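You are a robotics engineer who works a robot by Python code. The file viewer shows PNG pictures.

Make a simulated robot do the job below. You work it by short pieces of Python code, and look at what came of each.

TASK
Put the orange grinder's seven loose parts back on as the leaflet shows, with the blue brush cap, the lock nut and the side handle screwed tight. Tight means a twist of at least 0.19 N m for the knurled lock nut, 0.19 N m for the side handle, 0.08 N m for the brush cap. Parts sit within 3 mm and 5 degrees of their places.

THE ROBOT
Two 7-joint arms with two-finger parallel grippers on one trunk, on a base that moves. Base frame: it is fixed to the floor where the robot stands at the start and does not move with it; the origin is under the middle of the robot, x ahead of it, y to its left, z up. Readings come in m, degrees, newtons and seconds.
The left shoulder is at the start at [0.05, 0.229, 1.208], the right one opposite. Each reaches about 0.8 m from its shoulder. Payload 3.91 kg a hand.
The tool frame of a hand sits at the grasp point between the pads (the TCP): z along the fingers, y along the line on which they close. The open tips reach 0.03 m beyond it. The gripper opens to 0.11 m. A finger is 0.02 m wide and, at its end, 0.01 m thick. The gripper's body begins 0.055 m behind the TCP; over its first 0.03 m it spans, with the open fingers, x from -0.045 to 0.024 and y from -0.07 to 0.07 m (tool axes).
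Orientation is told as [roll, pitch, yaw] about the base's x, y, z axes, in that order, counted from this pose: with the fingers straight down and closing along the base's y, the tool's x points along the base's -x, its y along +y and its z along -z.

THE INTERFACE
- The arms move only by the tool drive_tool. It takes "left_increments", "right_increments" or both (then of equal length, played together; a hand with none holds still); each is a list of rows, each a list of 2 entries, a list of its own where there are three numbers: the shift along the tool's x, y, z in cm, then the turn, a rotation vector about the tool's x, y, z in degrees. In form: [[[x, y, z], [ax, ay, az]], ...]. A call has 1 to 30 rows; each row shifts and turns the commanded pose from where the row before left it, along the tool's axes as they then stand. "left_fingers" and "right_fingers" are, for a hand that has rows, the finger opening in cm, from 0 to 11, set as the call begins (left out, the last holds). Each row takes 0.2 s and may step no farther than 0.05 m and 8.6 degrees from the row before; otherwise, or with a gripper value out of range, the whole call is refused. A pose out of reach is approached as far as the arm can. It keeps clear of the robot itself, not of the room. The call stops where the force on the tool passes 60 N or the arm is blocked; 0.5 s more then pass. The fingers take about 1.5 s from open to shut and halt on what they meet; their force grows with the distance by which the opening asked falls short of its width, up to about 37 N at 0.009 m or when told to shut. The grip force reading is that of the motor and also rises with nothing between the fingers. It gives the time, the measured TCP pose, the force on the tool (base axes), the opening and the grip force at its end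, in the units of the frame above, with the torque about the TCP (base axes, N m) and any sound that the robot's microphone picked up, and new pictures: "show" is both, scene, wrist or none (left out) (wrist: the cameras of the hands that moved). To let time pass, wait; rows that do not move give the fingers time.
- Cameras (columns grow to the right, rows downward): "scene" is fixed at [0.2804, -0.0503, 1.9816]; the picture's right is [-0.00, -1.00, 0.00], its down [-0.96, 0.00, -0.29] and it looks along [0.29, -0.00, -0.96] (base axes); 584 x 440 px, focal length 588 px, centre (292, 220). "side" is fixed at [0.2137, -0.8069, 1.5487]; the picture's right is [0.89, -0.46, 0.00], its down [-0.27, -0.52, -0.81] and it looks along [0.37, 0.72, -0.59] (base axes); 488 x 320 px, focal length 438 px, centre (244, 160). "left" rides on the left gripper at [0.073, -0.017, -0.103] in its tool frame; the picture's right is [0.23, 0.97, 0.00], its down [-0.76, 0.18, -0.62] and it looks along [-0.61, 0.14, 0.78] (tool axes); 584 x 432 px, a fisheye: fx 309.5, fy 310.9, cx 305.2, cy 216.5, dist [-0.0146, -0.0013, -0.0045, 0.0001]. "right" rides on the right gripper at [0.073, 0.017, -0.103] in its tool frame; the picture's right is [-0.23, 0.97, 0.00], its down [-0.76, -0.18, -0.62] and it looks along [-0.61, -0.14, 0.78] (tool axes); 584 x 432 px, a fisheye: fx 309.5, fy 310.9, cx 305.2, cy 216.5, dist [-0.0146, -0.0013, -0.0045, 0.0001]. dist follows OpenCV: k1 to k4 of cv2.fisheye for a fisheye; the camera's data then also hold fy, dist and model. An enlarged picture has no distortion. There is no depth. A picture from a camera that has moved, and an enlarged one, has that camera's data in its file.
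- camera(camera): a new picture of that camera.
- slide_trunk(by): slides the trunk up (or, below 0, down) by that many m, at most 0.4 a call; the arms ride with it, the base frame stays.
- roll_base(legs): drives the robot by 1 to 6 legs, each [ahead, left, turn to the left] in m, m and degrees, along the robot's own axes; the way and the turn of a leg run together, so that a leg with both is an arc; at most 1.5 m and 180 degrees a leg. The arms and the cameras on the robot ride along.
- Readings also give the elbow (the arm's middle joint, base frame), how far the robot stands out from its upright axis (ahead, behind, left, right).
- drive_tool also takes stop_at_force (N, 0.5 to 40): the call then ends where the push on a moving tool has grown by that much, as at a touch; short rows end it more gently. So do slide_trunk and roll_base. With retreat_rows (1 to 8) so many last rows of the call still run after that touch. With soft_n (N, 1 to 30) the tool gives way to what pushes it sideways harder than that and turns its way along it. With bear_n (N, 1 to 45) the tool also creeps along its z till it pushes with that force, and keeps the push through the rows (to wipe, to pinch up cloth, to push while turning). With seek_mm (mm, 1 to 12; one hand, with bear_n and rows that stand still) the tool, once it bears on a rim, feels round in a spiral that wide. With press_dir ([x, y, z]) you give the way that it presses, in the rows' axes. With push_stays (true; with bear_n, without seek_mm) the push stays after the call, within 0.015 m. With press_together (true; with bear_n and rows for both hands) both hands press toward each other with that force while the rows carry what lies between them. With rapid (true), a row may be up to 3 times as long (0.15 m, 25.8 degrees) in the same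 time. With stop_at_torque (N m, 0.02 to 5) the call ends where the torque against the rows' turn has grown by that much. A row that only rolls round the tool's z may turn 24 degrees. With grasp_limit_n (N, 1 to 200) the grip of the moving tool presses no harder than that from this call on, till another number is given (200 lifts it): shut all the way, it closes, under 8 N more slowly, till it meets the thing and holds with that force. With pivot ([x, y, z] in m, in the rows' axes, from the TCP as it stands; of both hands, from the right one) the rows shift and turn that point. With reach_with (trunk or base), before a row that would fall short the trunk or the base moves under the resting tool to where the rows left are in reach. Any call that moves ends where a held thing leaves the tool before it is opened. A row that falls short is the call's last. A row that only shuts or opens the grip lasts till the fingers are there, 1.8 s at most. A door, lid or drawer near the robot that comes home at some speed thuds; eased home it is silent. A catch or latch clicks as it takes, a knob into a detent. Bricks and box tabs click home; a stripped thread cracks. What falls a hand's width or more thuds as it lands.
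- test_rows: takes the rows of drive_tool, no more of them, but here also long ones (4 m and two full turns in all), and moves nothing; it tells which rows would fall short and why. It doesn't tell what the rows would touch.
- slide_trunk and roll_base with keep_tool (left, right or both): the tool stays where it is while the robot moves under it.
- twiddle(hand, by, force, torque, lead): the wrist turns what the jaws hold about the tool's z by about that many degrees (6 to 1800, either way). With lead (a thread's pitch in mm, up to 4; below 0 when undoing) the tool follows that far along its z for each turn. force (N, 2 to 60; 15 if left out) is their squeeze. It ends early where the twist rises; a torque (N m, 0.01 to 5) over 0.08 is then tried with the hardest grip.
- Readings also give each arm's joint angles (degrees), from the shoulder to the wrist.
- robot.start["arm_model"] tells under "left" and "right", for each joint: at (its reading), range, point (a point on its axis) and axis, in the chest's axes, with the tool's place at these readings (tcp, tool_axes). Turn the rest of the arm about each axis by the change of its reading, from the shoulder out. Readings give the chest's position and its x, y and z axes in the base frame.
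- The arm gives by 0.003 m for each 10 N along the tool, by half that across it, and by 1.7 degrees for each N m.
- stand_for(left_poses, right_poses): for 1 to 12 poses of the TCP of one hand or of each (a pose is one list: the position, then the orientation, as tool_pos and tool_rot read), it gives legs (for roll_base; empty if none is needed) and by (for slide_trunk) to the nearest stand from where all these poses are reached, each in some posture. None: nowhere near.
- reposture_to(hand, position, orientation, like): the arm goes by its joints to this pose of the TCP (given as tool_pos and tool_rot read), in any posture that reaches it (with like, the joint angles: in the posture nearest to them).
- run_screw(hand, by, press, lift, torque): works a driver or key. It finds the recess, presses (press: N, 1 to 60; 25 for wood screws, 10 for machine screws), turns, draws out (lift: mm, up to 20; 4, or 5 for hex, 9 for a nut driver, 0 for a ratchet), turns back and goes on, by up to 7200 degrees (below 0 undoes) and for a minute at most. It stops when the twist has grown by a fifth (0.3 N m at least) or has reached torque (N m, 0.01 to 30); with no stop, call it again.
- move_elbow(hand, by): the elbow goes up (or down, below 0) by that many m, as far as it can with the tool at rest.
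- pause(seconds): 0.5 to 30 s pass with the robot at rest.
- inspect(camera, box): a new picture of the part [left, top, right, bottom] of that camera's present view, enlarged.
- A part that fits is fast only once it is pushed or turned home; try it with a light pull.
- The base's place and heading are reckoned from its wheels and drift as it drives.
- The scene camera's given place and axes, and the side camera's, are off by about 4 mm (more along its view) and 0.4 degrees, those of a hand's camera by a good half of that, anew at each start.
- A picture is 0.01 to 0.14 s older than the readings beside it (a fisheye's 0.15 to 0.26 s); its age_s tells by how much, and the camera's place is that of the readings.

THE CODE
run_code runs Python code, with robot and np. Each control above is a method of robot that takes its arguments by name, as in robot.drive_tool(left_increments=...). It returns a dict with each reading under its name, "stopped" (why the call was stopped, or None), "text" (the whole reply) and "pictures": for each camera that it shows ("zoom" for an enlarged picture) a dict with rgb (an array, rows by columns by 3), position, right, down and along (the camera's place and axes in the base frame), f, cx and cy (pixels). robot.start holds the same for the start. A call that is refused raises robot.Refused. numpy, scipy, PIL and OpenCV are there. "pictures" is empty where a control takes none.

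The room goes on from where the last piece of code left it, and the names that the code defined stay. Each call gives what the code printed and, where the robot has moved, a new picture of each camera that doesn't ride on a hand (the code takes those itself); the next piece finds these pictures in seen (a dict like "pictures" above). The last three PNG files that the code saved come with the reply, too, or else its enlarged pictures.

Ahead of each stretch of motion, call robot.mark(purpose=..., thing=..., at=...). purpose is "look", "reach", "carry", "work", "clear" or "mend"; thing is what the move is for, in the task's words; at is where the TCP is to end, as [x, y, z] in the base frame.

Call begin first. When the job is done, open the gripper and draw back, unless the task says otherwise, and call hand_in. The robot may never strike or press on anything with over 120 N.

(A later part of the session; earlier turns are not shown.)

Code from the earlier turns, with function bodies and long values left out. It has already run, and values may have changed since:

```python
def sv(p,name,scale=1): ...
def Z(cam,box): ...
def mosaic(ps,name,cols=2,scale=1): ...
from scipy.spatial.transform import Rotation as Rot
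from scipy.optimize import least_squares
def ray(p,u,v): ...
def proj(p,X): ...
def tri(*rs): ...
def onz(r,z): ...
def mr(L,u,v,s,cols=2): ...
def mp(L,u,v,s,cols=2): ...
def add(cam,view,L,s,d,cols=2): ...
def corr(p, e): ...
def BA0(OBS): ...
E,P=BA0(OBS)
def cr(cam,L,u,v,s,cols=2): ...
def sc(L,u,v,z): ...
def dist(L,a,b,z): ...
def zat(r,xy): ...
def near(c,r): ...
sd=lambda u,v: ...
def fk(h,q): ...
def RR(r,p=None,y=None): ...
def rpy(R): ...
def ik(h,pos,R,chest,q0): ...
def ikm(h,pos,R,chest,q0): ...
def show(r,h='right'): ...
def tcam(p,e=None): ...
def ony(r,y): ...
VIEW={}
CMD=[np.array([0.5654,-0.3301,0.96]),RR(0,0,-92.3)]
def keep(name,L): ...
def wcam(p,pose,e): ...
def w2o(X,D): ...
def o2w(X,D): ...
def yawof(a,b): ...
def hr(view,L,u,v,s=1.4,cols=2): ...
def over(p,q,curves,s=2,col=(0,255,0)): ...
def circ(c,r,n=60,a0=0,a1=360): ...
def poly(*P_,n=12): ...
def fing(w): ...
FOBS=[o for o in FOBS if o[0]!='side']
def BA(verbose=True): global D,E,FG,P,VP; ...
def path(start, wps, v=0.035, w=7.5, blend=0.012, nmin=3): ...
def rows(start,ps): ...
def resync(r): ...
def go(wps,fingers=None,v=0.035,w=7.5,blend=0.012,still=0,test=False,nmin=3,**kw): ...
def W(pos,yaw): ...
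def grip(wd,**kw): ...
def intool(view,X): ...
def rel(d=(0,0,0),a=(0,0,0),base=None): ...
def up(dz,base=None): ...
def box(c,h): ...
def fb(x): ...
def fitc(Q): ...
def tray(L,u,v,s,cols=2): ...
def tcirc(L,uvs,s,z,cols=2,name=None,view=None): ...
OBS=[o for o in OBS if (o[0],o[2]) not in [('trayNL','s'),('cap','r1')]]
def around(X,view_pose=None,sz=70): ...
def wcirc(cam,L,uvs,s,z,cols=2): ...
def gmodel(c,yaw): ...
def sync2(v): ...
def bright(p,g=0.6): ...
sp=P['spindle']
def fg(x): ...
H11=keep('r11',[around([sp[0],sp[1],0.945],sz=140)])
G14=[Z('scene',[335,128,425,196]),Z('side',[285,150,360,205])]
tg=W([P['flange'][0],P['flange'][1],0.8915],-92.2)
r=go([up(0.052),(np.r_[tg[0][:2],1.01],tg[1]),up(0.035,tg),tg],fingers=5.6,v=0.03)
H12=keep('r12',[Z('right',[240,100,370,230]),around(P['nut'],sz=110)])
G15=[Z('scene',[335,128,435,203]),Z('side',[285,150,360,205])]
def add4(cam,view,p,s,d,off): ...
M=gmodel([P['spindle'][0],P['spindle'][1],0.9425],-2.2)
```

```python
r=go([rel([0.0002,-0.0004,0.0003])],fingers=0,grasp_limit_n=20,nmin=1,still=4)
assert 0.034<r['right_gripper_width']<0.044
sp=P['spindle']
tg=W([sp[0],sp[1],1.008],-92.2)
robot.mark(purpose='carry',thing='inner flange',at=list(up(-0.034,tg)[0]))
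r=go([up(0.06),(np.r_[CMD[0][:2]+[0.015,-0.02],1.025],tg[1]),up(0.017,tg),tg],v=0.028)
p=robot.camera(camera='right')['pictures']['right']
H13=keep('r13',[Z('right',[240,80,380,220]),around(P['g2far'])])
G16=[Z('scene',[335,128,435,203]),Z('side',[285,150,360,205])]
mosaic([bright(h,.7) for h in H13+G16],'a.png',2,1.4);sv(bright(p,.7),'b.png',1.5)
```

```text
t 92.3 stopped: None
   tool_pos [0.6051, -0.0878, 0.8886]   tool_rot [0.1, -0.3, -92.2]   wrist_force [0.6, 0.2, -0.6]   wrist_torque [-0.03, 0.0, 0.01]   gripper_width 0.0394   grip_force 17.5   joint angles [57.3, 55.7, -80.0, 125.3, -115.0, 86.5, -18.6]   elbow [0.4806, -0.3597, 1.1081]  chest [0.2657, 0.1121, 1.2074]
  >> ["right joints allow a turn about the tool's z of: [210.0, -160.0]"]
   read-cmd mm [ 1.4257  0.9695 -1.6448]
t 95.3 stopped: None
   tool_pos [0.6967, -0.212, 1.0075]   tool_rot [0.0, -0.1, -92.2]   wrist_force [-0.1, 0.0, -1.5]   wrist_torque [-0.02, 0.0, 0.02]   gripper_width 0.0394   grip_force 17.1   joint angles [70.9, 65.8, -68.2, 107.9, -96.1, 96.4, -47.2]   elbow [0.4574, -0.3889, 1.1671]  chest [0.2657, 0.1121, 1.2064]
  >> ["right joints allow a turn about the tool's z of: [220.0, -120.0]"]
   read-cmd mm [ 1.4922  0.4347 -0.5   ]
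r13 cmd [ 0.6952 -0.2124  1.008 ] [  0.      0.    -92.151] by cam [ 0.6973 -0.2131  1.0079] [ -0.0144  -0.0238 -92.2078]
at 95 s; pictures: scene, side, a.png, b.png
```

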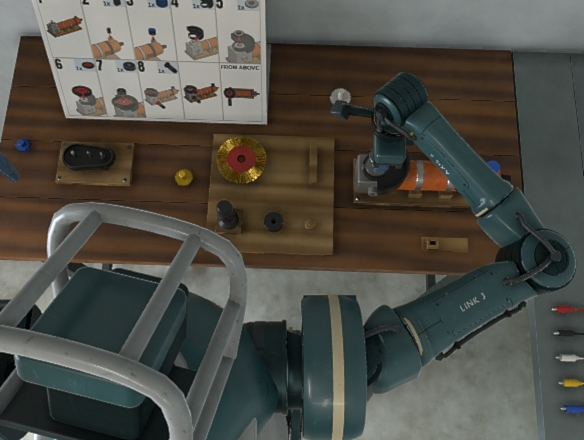

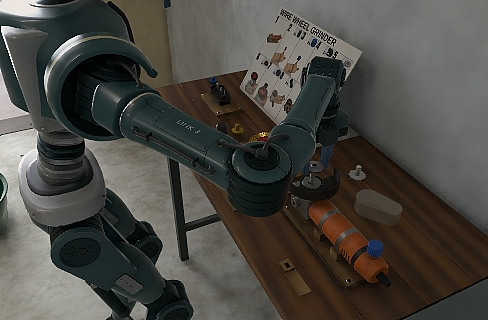

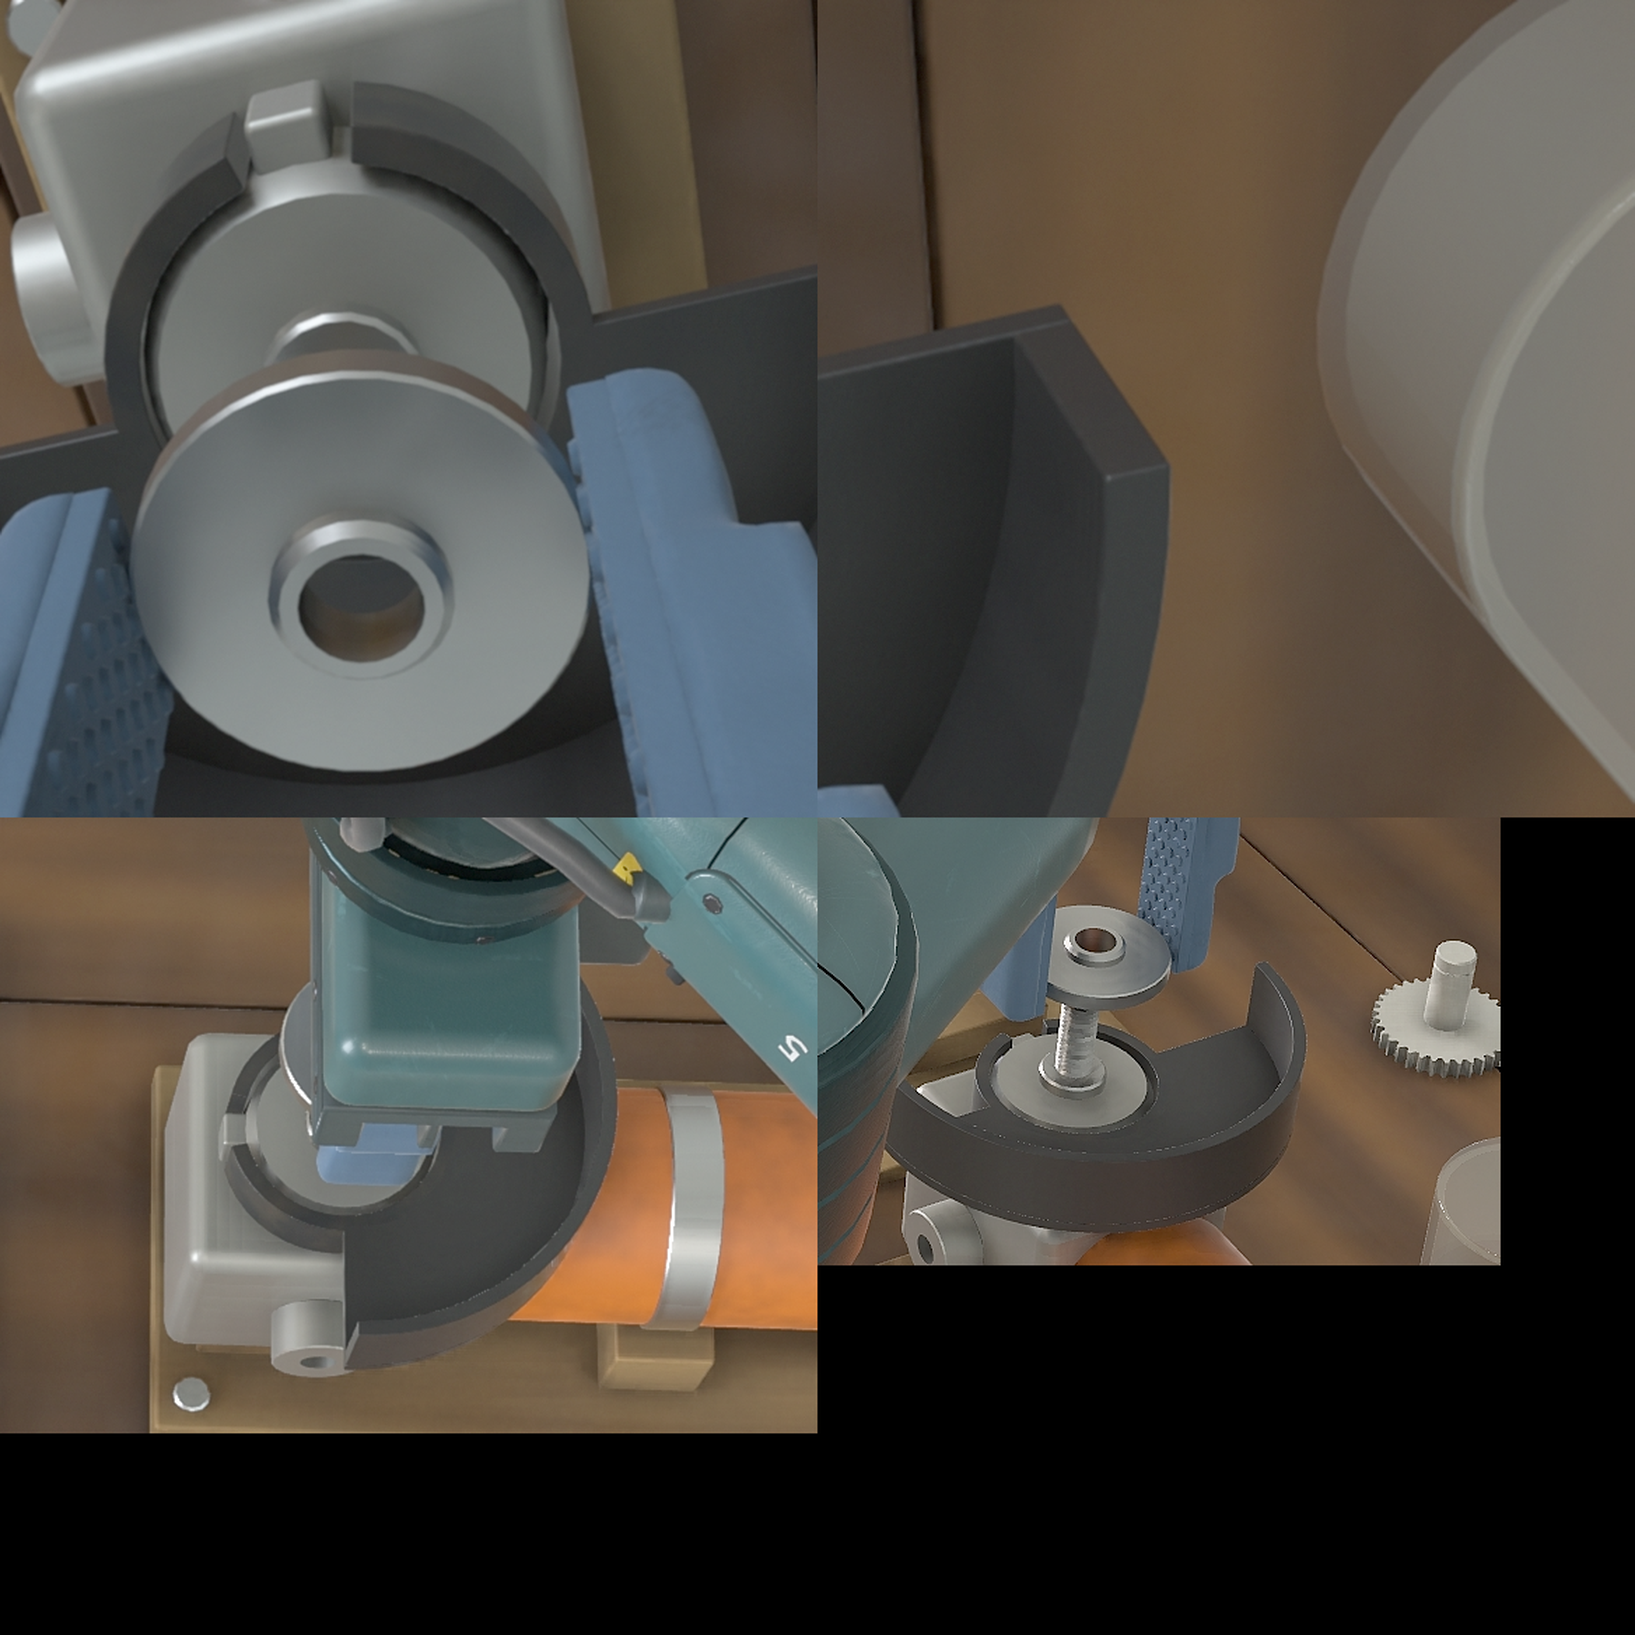

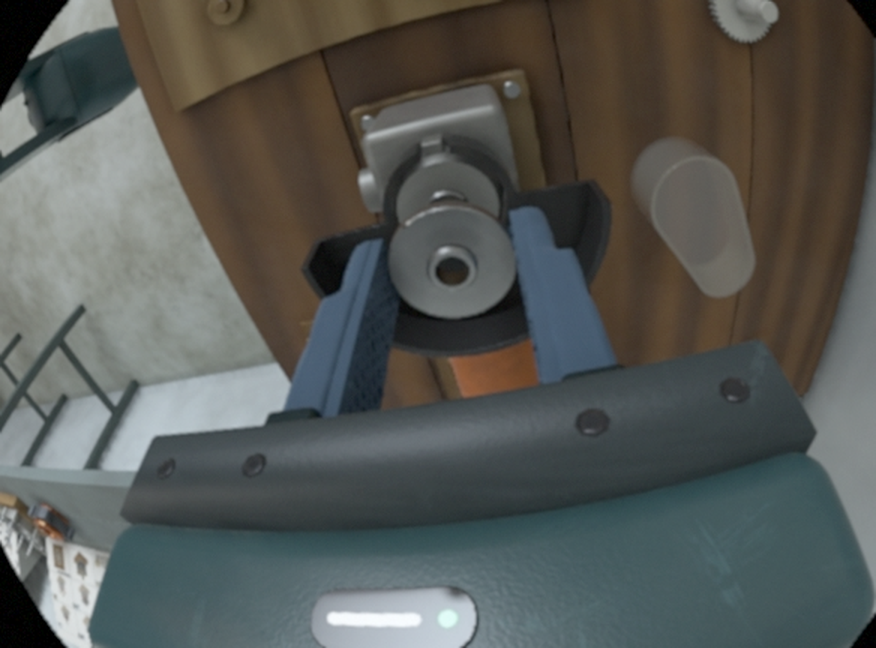

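```python
add('right','r13',H13,1.4,{'g2far':(1169,465),'g2farIn':(1105,477),'g2ringF':(594,324),'g2ringN':(117,437),'g2gapFo':(352,136),'g2gapFi':(353,163),'fl13':(362,607)})
add4('side','d',G16[1],1.4,{'fl13':(1096,940)},(1,1))
BA()
print(intool('r13',P['fl13']),intool('r13',P['spindle']),intool('r13',P['spbase']))
zc=intool('r13',[sp[0],sp[1],0.9435])[2]
tcirc(H13,[(162,340),(200,255),(280,202),(360,194),(450,225),(510,290),(531,360),(165,400)],1.4,zc)
tcirc(H13,[(280,352),(305,328),(340,320),(380,329),(405,348)],1.4,intool('r13',P['spbase'])[2])
```

```text
res ['g2gapFo', 'scene', 's'] [ 2.2752 -1.9944]
res ['bolt2', 'right', 'r1'] [ 3.0959 -0.9918]
res ['side', 'r1'] [ 1.2294 -2.3561]
rms 0.7590459165355151 nfev 5 D [1.5838 1.1767 0.0491] FG [0.0098 0.0276 0.0009]
right cam [ 1.5815  0.836  -0.8165] [-0.069   0.0723  0.1053]
r9 [ 0.7247 -0.1174  0.9057] [ -0.2179  -0.1272 177.8699] minus cmd [-4.6759 -2.083  -0.7529]
r10 [ 0.6931 -0.2695  1.0007] [ -0.0078  -0.1408 177.8357] minus cmd [-0.3528  0.1185  1.6595]
r12 [ 0.6036 -0.0903  0.8903] [  0.1426  -0.2071 -92.3106] minus cmd [-1.5772 -1.4616 -1.1684]
r13 [ 0.6956 -0.2127  1.0075] [  0.0008  -0.0178 -92.2744] minus cmd [ 0.3555 -0.3133 -0.4571]
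[-0.0013  0.      0.0173] [-0.0011 -0.002   0.0342] [-0.0012 -0.002   0.0602]
centre [-1.0119 -2.1343] r 20.019743031655253 err [ 0.    0.13  0.07 -0.1  -0.07 -0.04  0.11 -0.1 ]
centre [-0.8688 -2.1958] r 8.142389723613862 err [-0.05  0.1  -0.04 -0.06  0.04]
at 95 s; pictures: none, as the robot has not moved
```

```python
r=go([rel([0.00025,-0.00205,0.007])],v=0.004)
H14=keep('r14',[Z('right',[240,80,380,220]),around(P['g2far'])])
G17=[Z('side',[285,150,360,205])]
mosaic([bright(h,.7) for h in H14+G17],'a.png',2,1.4)
```

```text
t 96.4 stopped: None
   tool_pos [0.695, -0.2108, 1.0015]   tool_rot [0.0, -0.1, -92.3]   wrist_force [-0.3, 0.2, -0.6]   wrist_torque [0.02, 0.0, -0.01]   gripper_width 0.0394   grip_force 17.6   joint angles [70.0, 66.0, -68.6, 108.3, -96.7, 95.4, -46.9]   elbow [0.4568, -0.3913, 1.161]  chest [0.2657, 0.1121, 1.2064]
  >> ["right joints allow a turn about the tool's z of: [220.0, -120.0]"]
   read-cmd mm [1.8314 1.308  0.5   ]
r14 cmd [ 0.6932 -0.2121  1.001 ] [  0.      0.    -92.151] by cam [ 0.695  -0.2122  0.9997] [  0.0228  -0.102  -92.175 ]
at 96 s; pictures: scene, side, a.png
```

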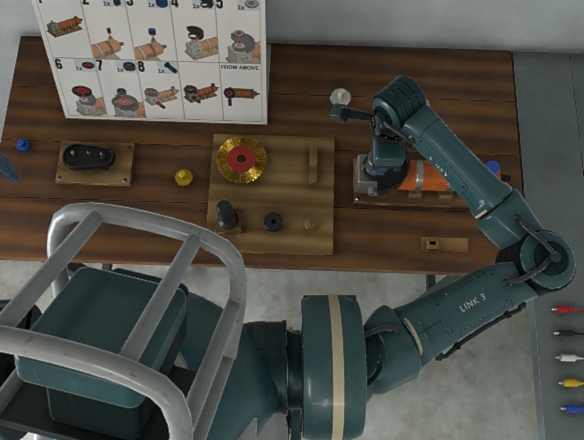

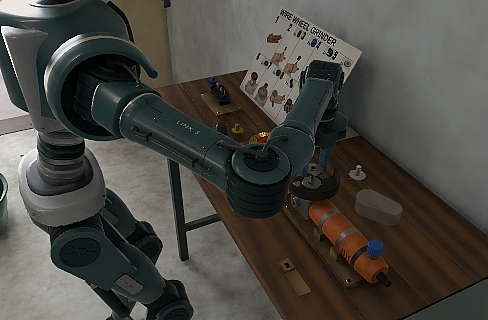

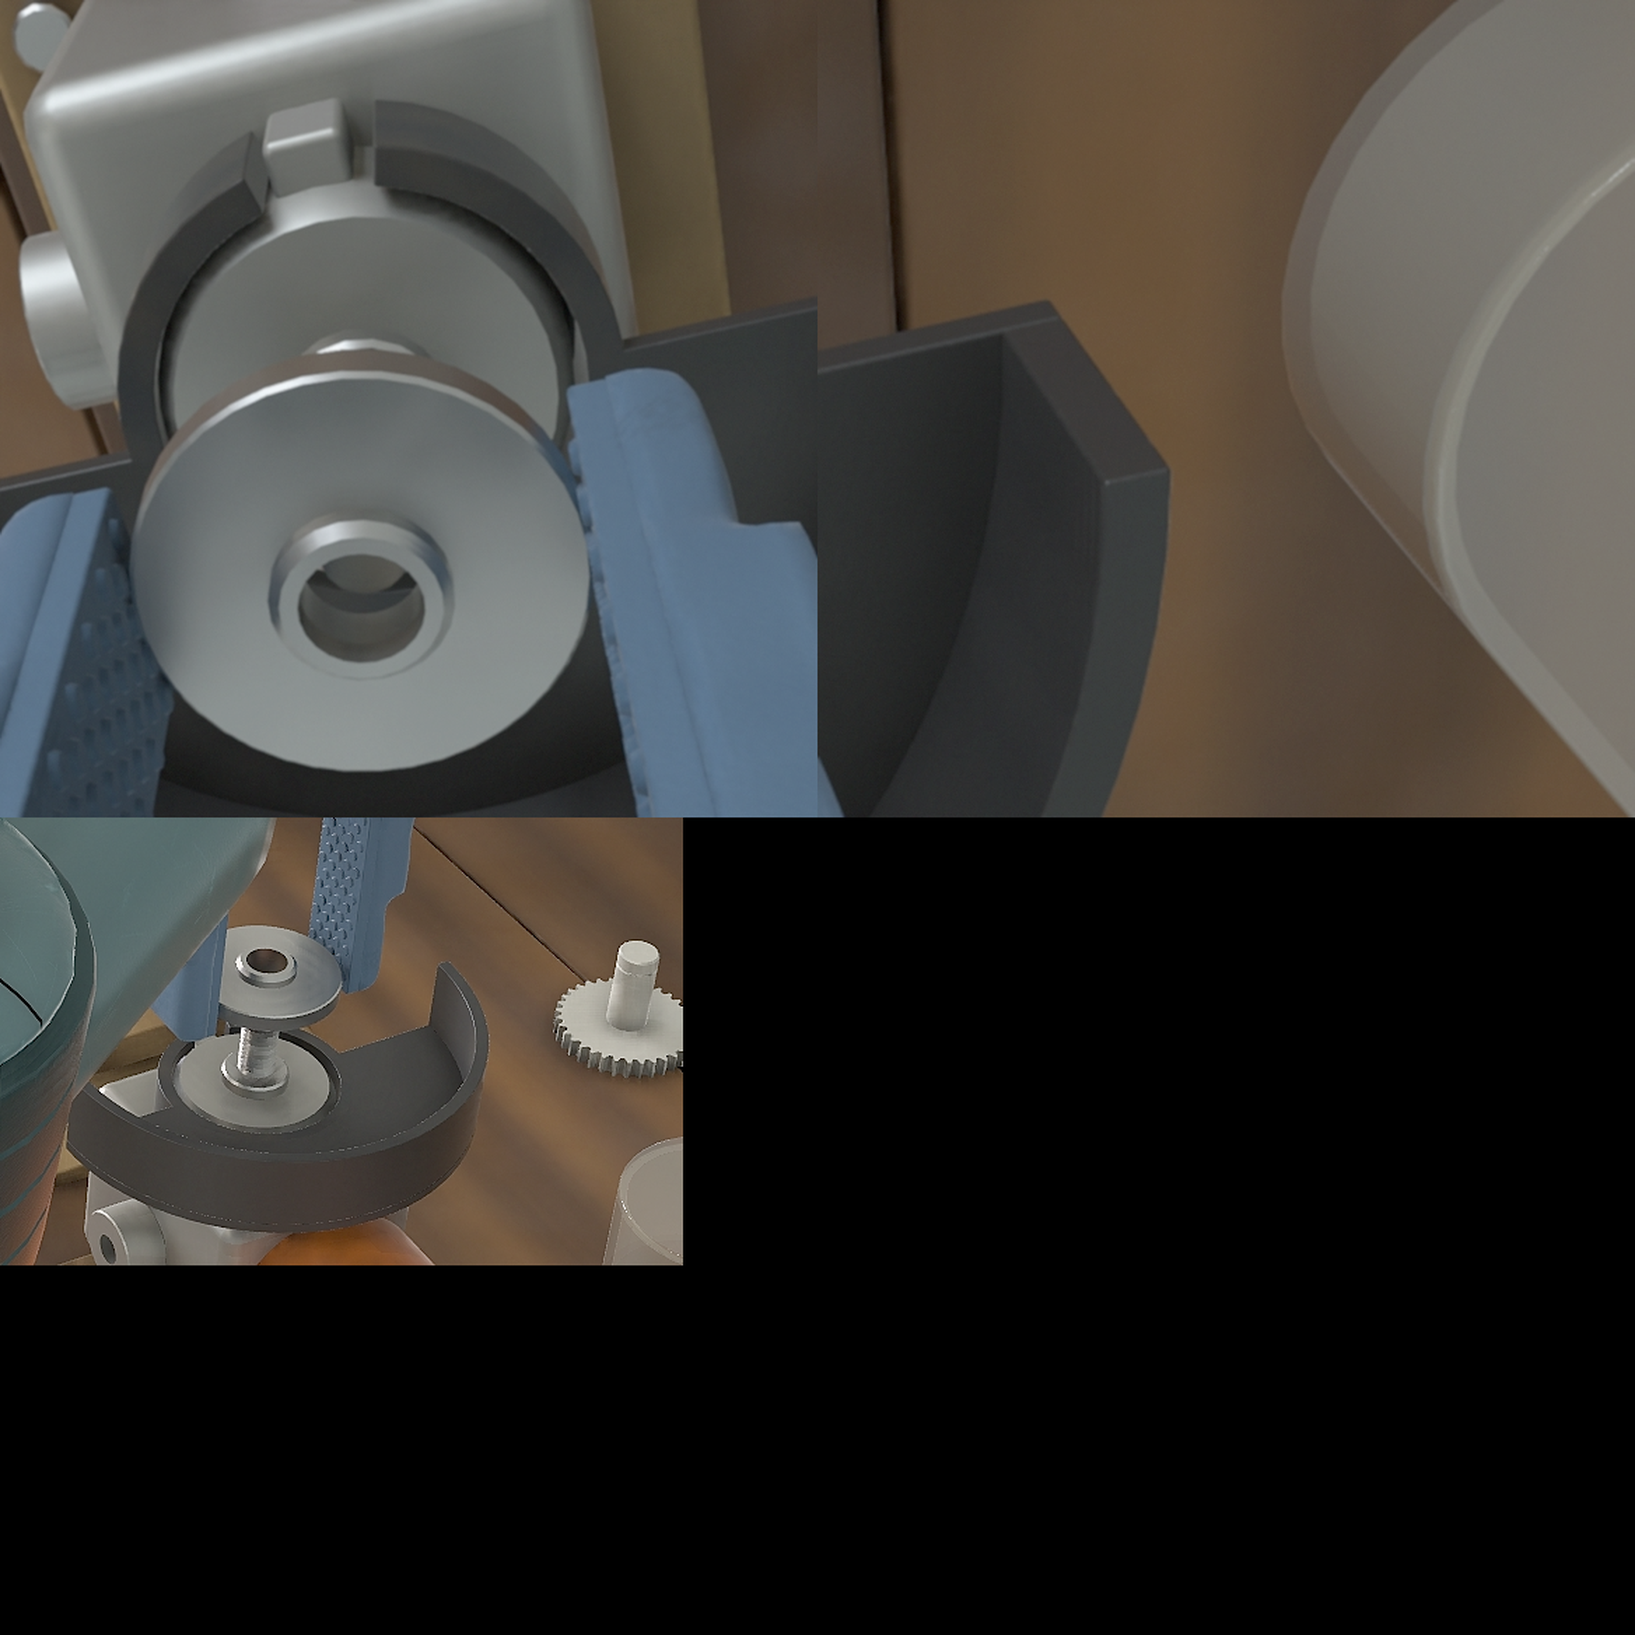

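```python
def pnp(view):
    ob=[o for o in OBS if o[2]==view and o[0] in P]
    t0,R0_=VIEW[view]['read']
    def f(x):
        pose=(t0+x[:3],Rot.from_rotvec(x[3:]).as_matrix()@R0_);res=[]
        for n,c,vw,p,u,v in ob:
            o,d=ray(wcam(p,pose,E['right']),u,v);res+=list(np.cross(P[n]-o,d)/0.00015)
        t=w2o(pose[0],D);R=Rot.from_rotvec([0,0,D[2]]).as_matrix()@pose[1]
        for k in('read','cam'):
            res+=list((t-VIEW[view][k][0])/.001)+list(Rot.from_matrix(R@VIEW[view][k][1].T).as_rotvec()/.002)
        return res
    s=least_squares(f,np.zeros(6),x_scale=1e-3)
    VP[view]=(t0+s.x[:3],Rot.from_rotvec(s.x[3:]).as_matrix()@R0_)
    print(view,VP[view][0],rpy(VP[view][1]),'max res',np.abs(s.fun).max().round(1))
add('right','r14',H14,1.4,{'g2far':(1169,469),'g2farIn':(1103,482),'g2ringF':(623,350),'g2ringN':(131,466),'g2gapFo':(375,157),'g2gapFi':(376,185)})
pnp('r14');e=intool('r14',P['spindle'])-intool('r13',P['fl13']);print(e)
if np.hypot(*e[:2])<0.0012:
    r=go([rel([e[0]*.7,e[1]*.7,0.001]),rel([e[0]*.7,e[1]*.7,0.031])],v=0.004,blend=0.0002,stop_at_force=5)
    H15=keep('r15',[Z('right',[240,80,380,220])]);sync2('r15')
    mosaic([bright(h,.7) for h in H15+[Z('side',[285,150,360,205])]],'a.png',2,1.4)
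```

```text
r14 [ 0.6932 -0.2122  1.0005] [  0.034   -0.0901 -92.3135] max res 1.2
[-0.0003  0.0003  0.0099]
t 99.0 stopped: stopped in row 10 (right hand): the force on the tool changed by as much as was asked; the commanded pose now lies on the row's line, as far along as the tool got
   tool_pos [0.6955, -0.2114, 0.9732]   tool_rot [0.0, -0.1, -92.2]   wrist_force [-0.4, 0.0, 0.0]   wrist_torque [-0.04, -0.05, -0.01]   gripper_width 0.0394   grip_force 17.1   joint angles [67.0, 65.8, -69.9, 107.6, -99.2, 91.9, -47.4]   elbow [0.4565, -0.3878, 1.1541]  chest [0.2656, 0.1122, 1.2064]
  >> ["right joints allow a turn about the tool's z of: [220.0, -120.0]", "stopped in row 10 (right hand): the force on the tool changed by as much as was asked; the commanded pose now lies on the row's line, as far along as the tool got"]
   read-cmd mm [2.103  0.9303 3.2   ]
r15 cmd [ 0.6955 -0.2114  0.9732] [  0.   -0.1 -92.2] by cam [ 0.6962 -0.2123  0.9718] [ -0.0327  -0.0215 -92.1881]
at 99 s; pictures: scene, side, a.png
```

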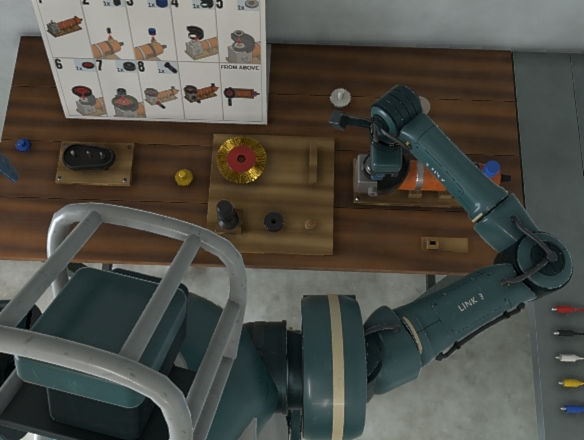

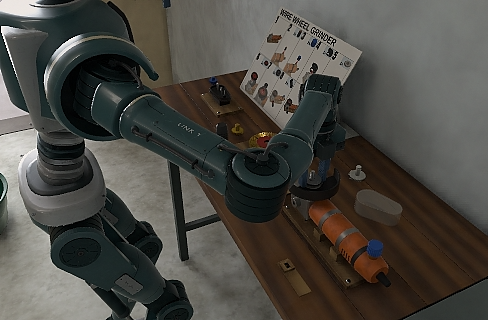

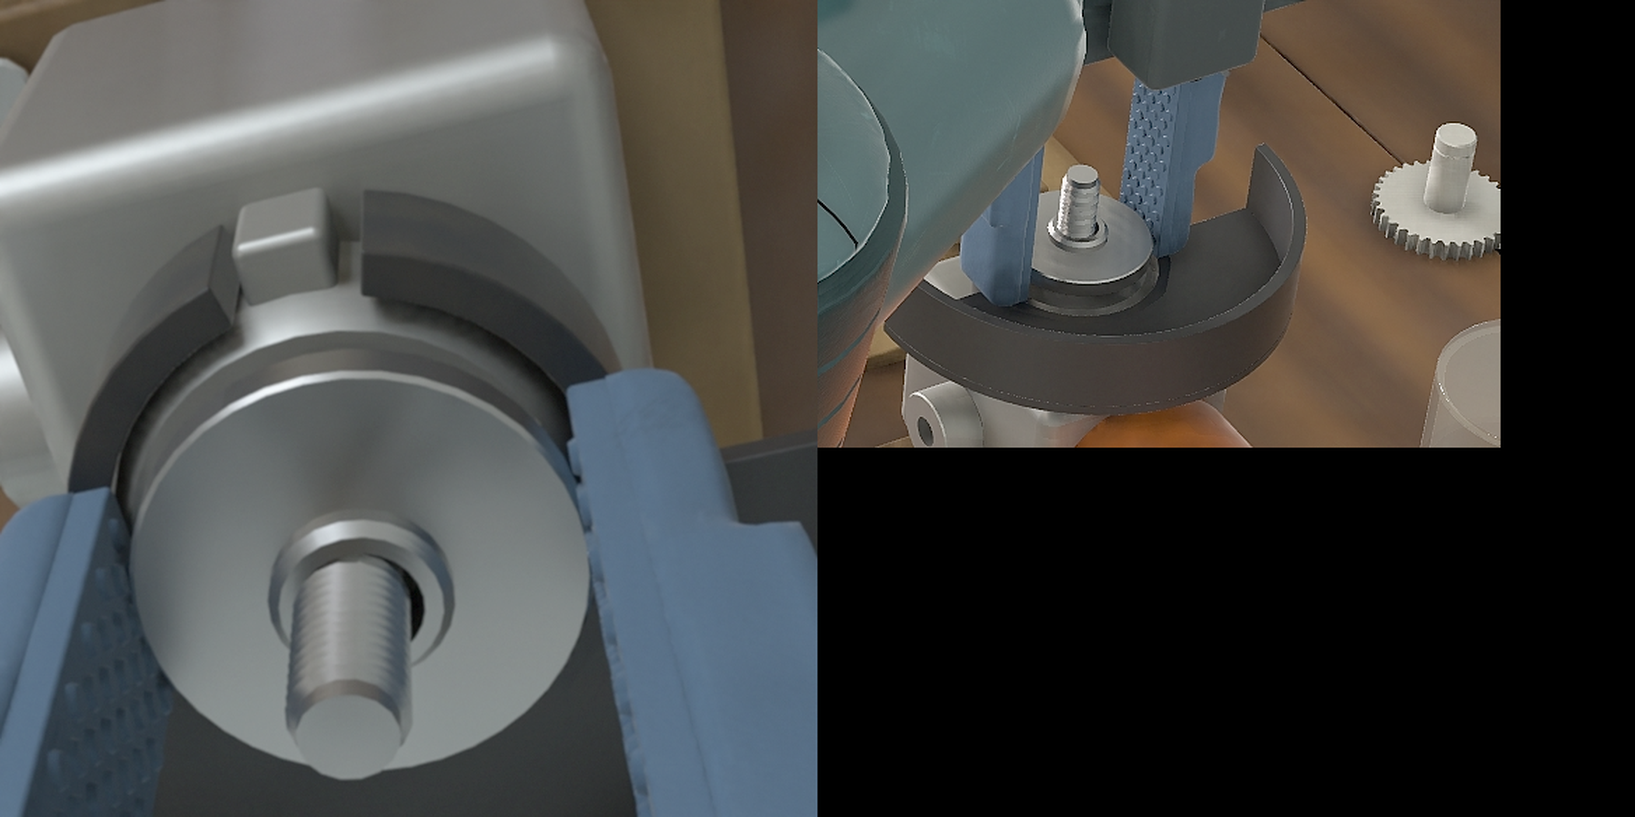

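```python
robot.mark(purpose='clear',thing='inner flange',at=list(up(0.04)[0]))
r=grip(5.2)
wh=P['wheel'];ux=RR(0,0,-92.2)[:,0];print(ux,wh)
tg=W(np.r_[wh[:2],0.900]+0.012*ux,-92.2)
robot.mark(purpose='reach',thing='wire wheel',at=list(tg[0]))
r=go([(CMD[0]+[0,0.01,0.045],CMD[1]),(np.r_[tg[0][:2]-[0,0.03],1.0],tg[1]),up(0.03,tg)],fingers=8.5,v=0.035)
p=robot.camera(camera='right')['pictures']['right']
H16=keep('r16',[around(P['wheel'],sz=140)])
G18=[Z('scene',[335,128,435,203]),Z('side',[285,150,360,205])]
mosaic([bright(h,.7) for h in H16+[p]+G18],'a.png',2,1.4)
```

```text
t 99.6 stopped: None
   tool_pos [0.6955, -0.2114, 0.9731]   tool_rot [0.0, -0.1, -92.2]   wrist_force [-0.3, 0.5, -0.5]   wrist_torque [-0.04, 0.0, 0.0]   gripper_width 0.0522   grip_force 0.1   joint angles [67.0, 65.8, -69.9, 107.6, -99.2, 91.9, -47.4]   elbow [0.4565, -0.3878, 1.1541]  chest [0.2657, 0.1121, 1.2064]
  >> ["right joints allow a turn about the tool's z of: [220.0, -120.0]"]
[0.0384 0.9993 0.    ] [0.7337 0.047  0.8823]
t 102.7 stopped: None
   tool_pos [0.7339, 0.0602, 0.9307]   tool_rot [0.0, -0.1, -92.2]   wrist_force [-0.1, 0.5, 0.8]   wrist_torque [0.01, 0.02, 0.01]   gripper_width 0.0851   grip_force 0.0   joint angles [69.5, 20.8, -78.1, 89.8, -109.2, 94.1, -21.1]   elbow [0.5968, -0.2058, 1.1054]  chest [0.2656, 0.1122, 1.2064]
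  >> ["right joints allow a turn about the tool's z of: [200.0, -150.0]"]
   read-cmd mm [-1.5727 -0.0738  0.7   ]
r16 cmd [0.7355 0.0603 0.93  ] [  0.       0.     -92.1509] by cam [0.735  0.0599 0.9294] [  0.1101  -0.132  -92.2053]
at 103 s; pictures: scene, side, a.png
```

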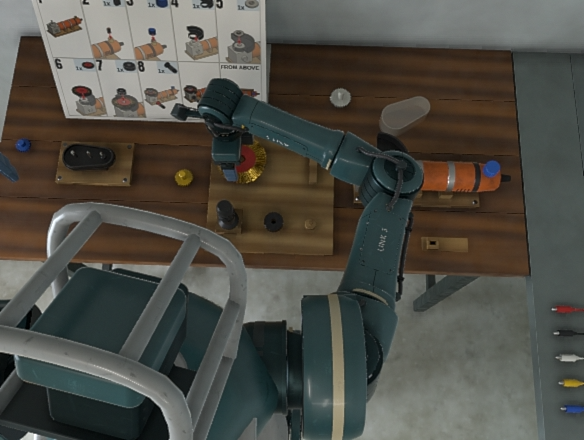

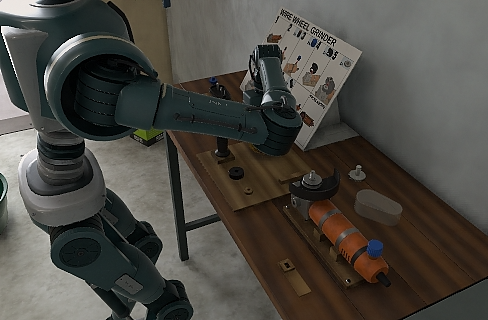

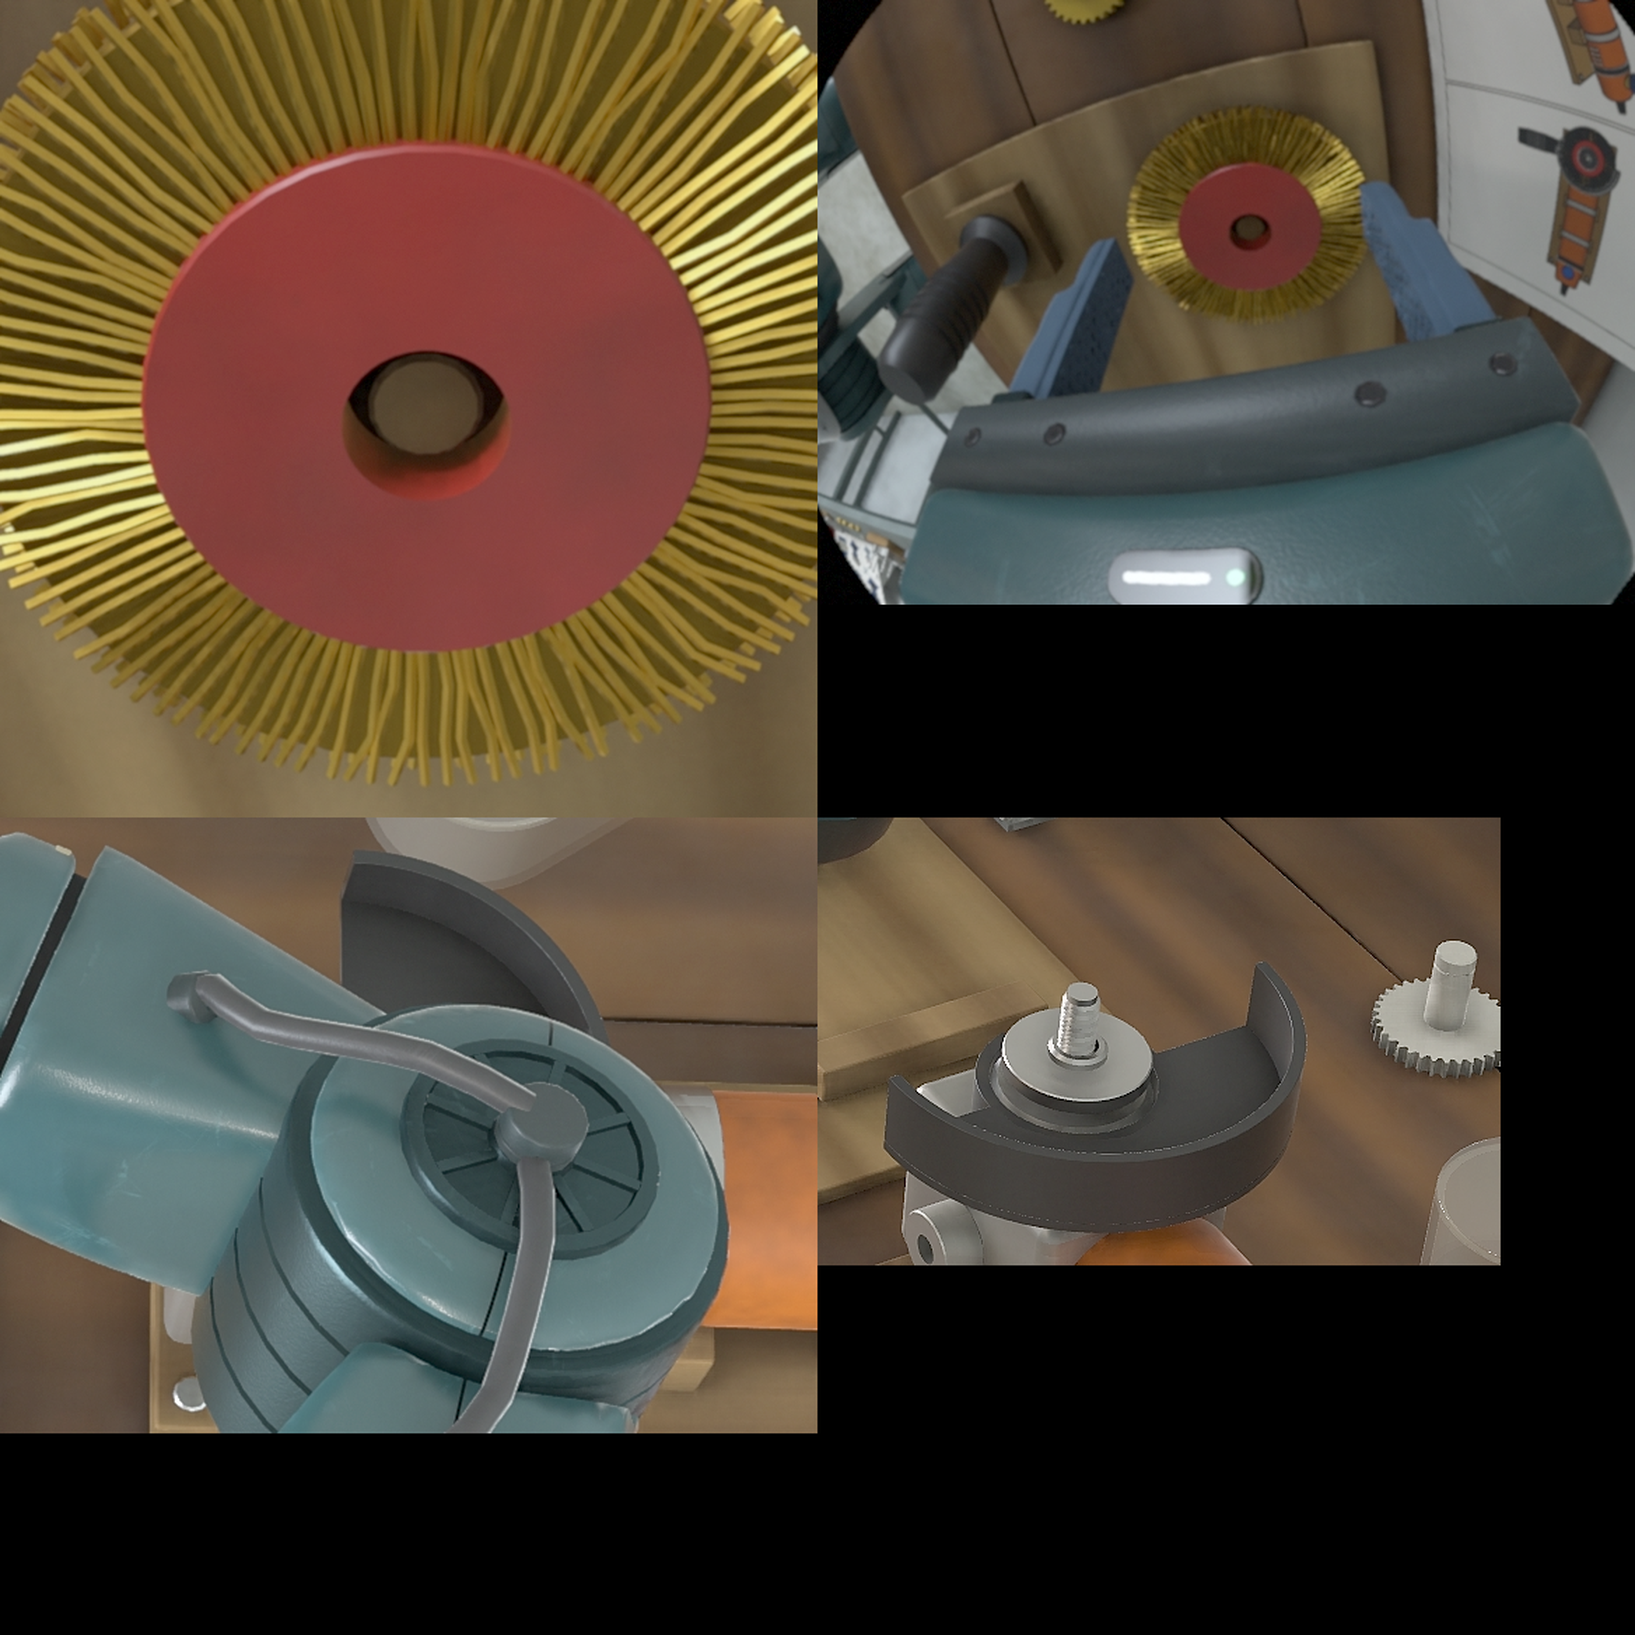

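```python
H16b=[around(P['handle_top']),around(P['boardNL'])]
mosaic([bright(h,.7) for h in H16b],'a.png',2,1.4)
tcirc(H16,[(426,350),(426,500),(342,425),(511,427),(367,372),(487,373),(366,478),(486,479)],1.4,0.048,name='wheel',view='r16')
tcirc(H16,[(426,152),(426,653),(147,400),(707,400),(230,223),(625,226),(228,580),(625,579)],1.4,0.048)
print(onz(tray(H16,426,459,1.4),0.056),onz(tray(H16,426,500,1.4),0.048))
add4('side','d',G18[1],1.4,{'g2near':(888,1080)},(1,1));add4('scene','s',G16[0],1.4,{'g2near':(358,1335)},(0,1))
```

```text
centre [-11.6699   1.5371] r 8.699921281160686 err [ 0.04 -0.02 -0.03 -0.03  0.03 -0.06 -0.02  0.08]
centre [-11.7777   1.5066] r 28.733985074247208 err [ 0.1   0.12 -0.17 -0.1   0.2  -0.14 -0.1   0.1 ]
[-0.0199 -0.0003  0.056 ] [-0.0201 -0.0004  0.048 ]
at 103 s; pictures: a.png
```

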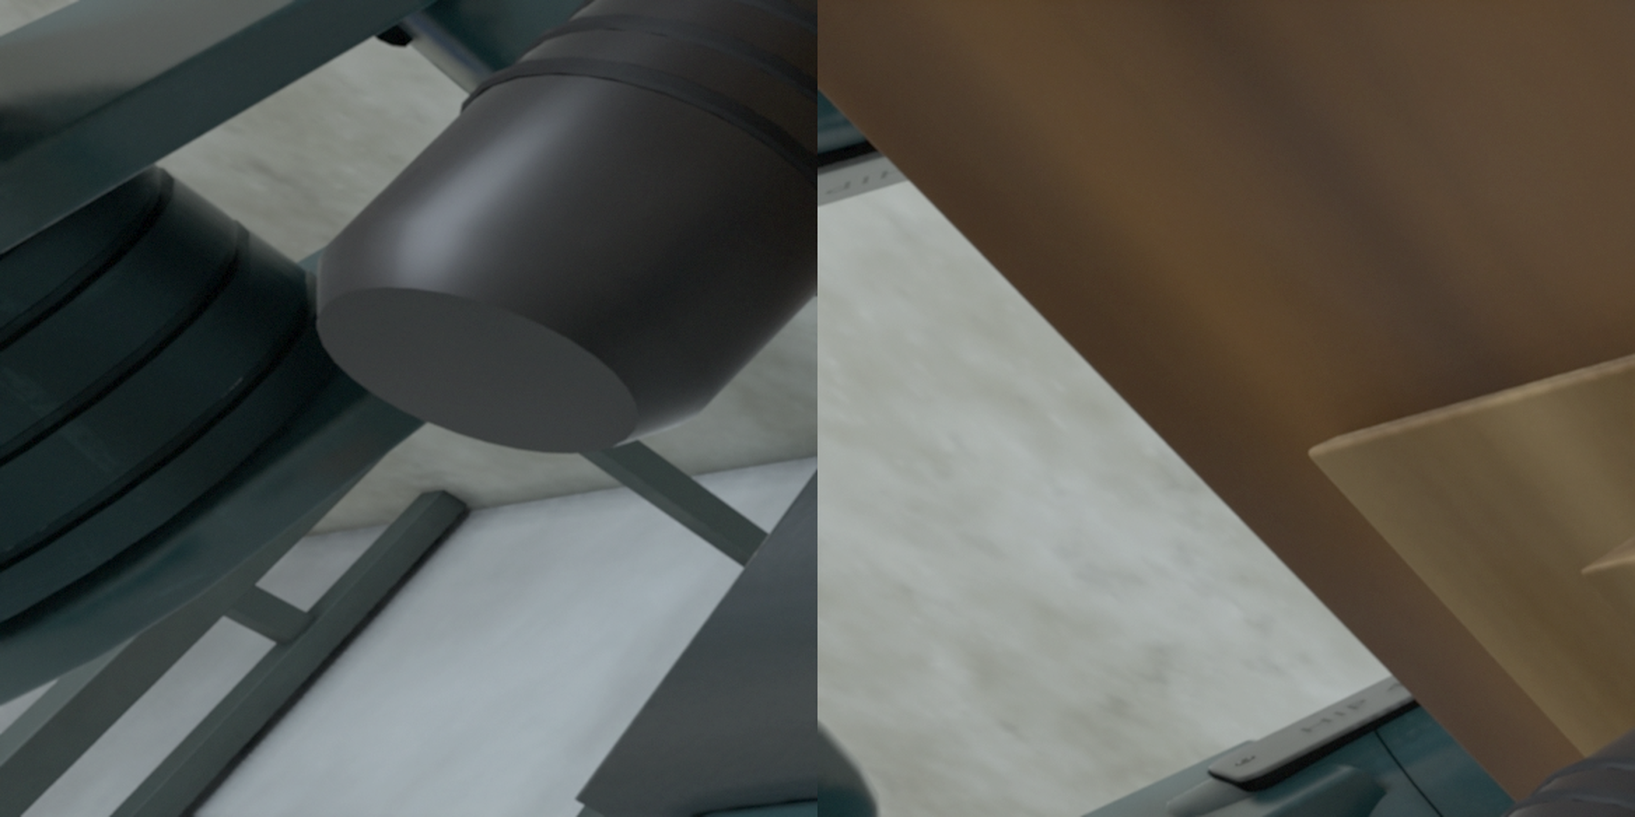

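```python
tcirc(H16b,[(317,320),(400,287),(500,307),(600,365),(638,418),(570,453),(450,425),(350,370)],1.4,-0.03,name='handle_top',view='r16')
add('right','r16',H16b,1.4,{'boardNL':(1307,454)})
r=go([rel([0,0.0015,0.006]),rel([0,0.0015,0.030])],fingers=11,v=0.005,blend=0.001,stop_at_force=4)
H17=keep('r17',[around(P['wheel'],sz=140),Z('right',[150,140,250,240]),Z('right',[380,100,480,200])])
mosaic([bright(h,.7) for h in H17],'a.png',2,1.4)
```

```text
centre [   6.2054 -124.7818] r 10.816164275978798 err [ 0.33  0.03  0.03 -0.44  0.24  0.38 -0.49 -0.11]
t 104.8 stopped: None
   tool_pos [0.7367, 0.0603, 0.9]   tool_rot [0.0, 0.4, -92.1]   wrist_force [0.3, -0.2, -0.3]   wrist_torque [0.04, -0.06, -0.01]   gripper_width 0.1099   grip_force 0.0   joint angles [67.0, 20.5, -79.7, 87.3, -111.4, 90.4, -22.8]   elbow [0.5958, -0.2041, 1.0961]  chest [0.2657, 0.1121, 1.2064]
  >> ["right joints allow a turn about the tool's z of: [210.0, -150.0]"]
   read-cmd mm [-0.2717  0.0825 -0.    ]
r17 cmd [0.737  0.0602 0.9   ] [  0.       0.     -92.1509] by cam [0.7364 0.0586 0.9001] [ -0.0811   0.3124 -92.2718]
at 105 s; pictures: scene, side, a.png
```

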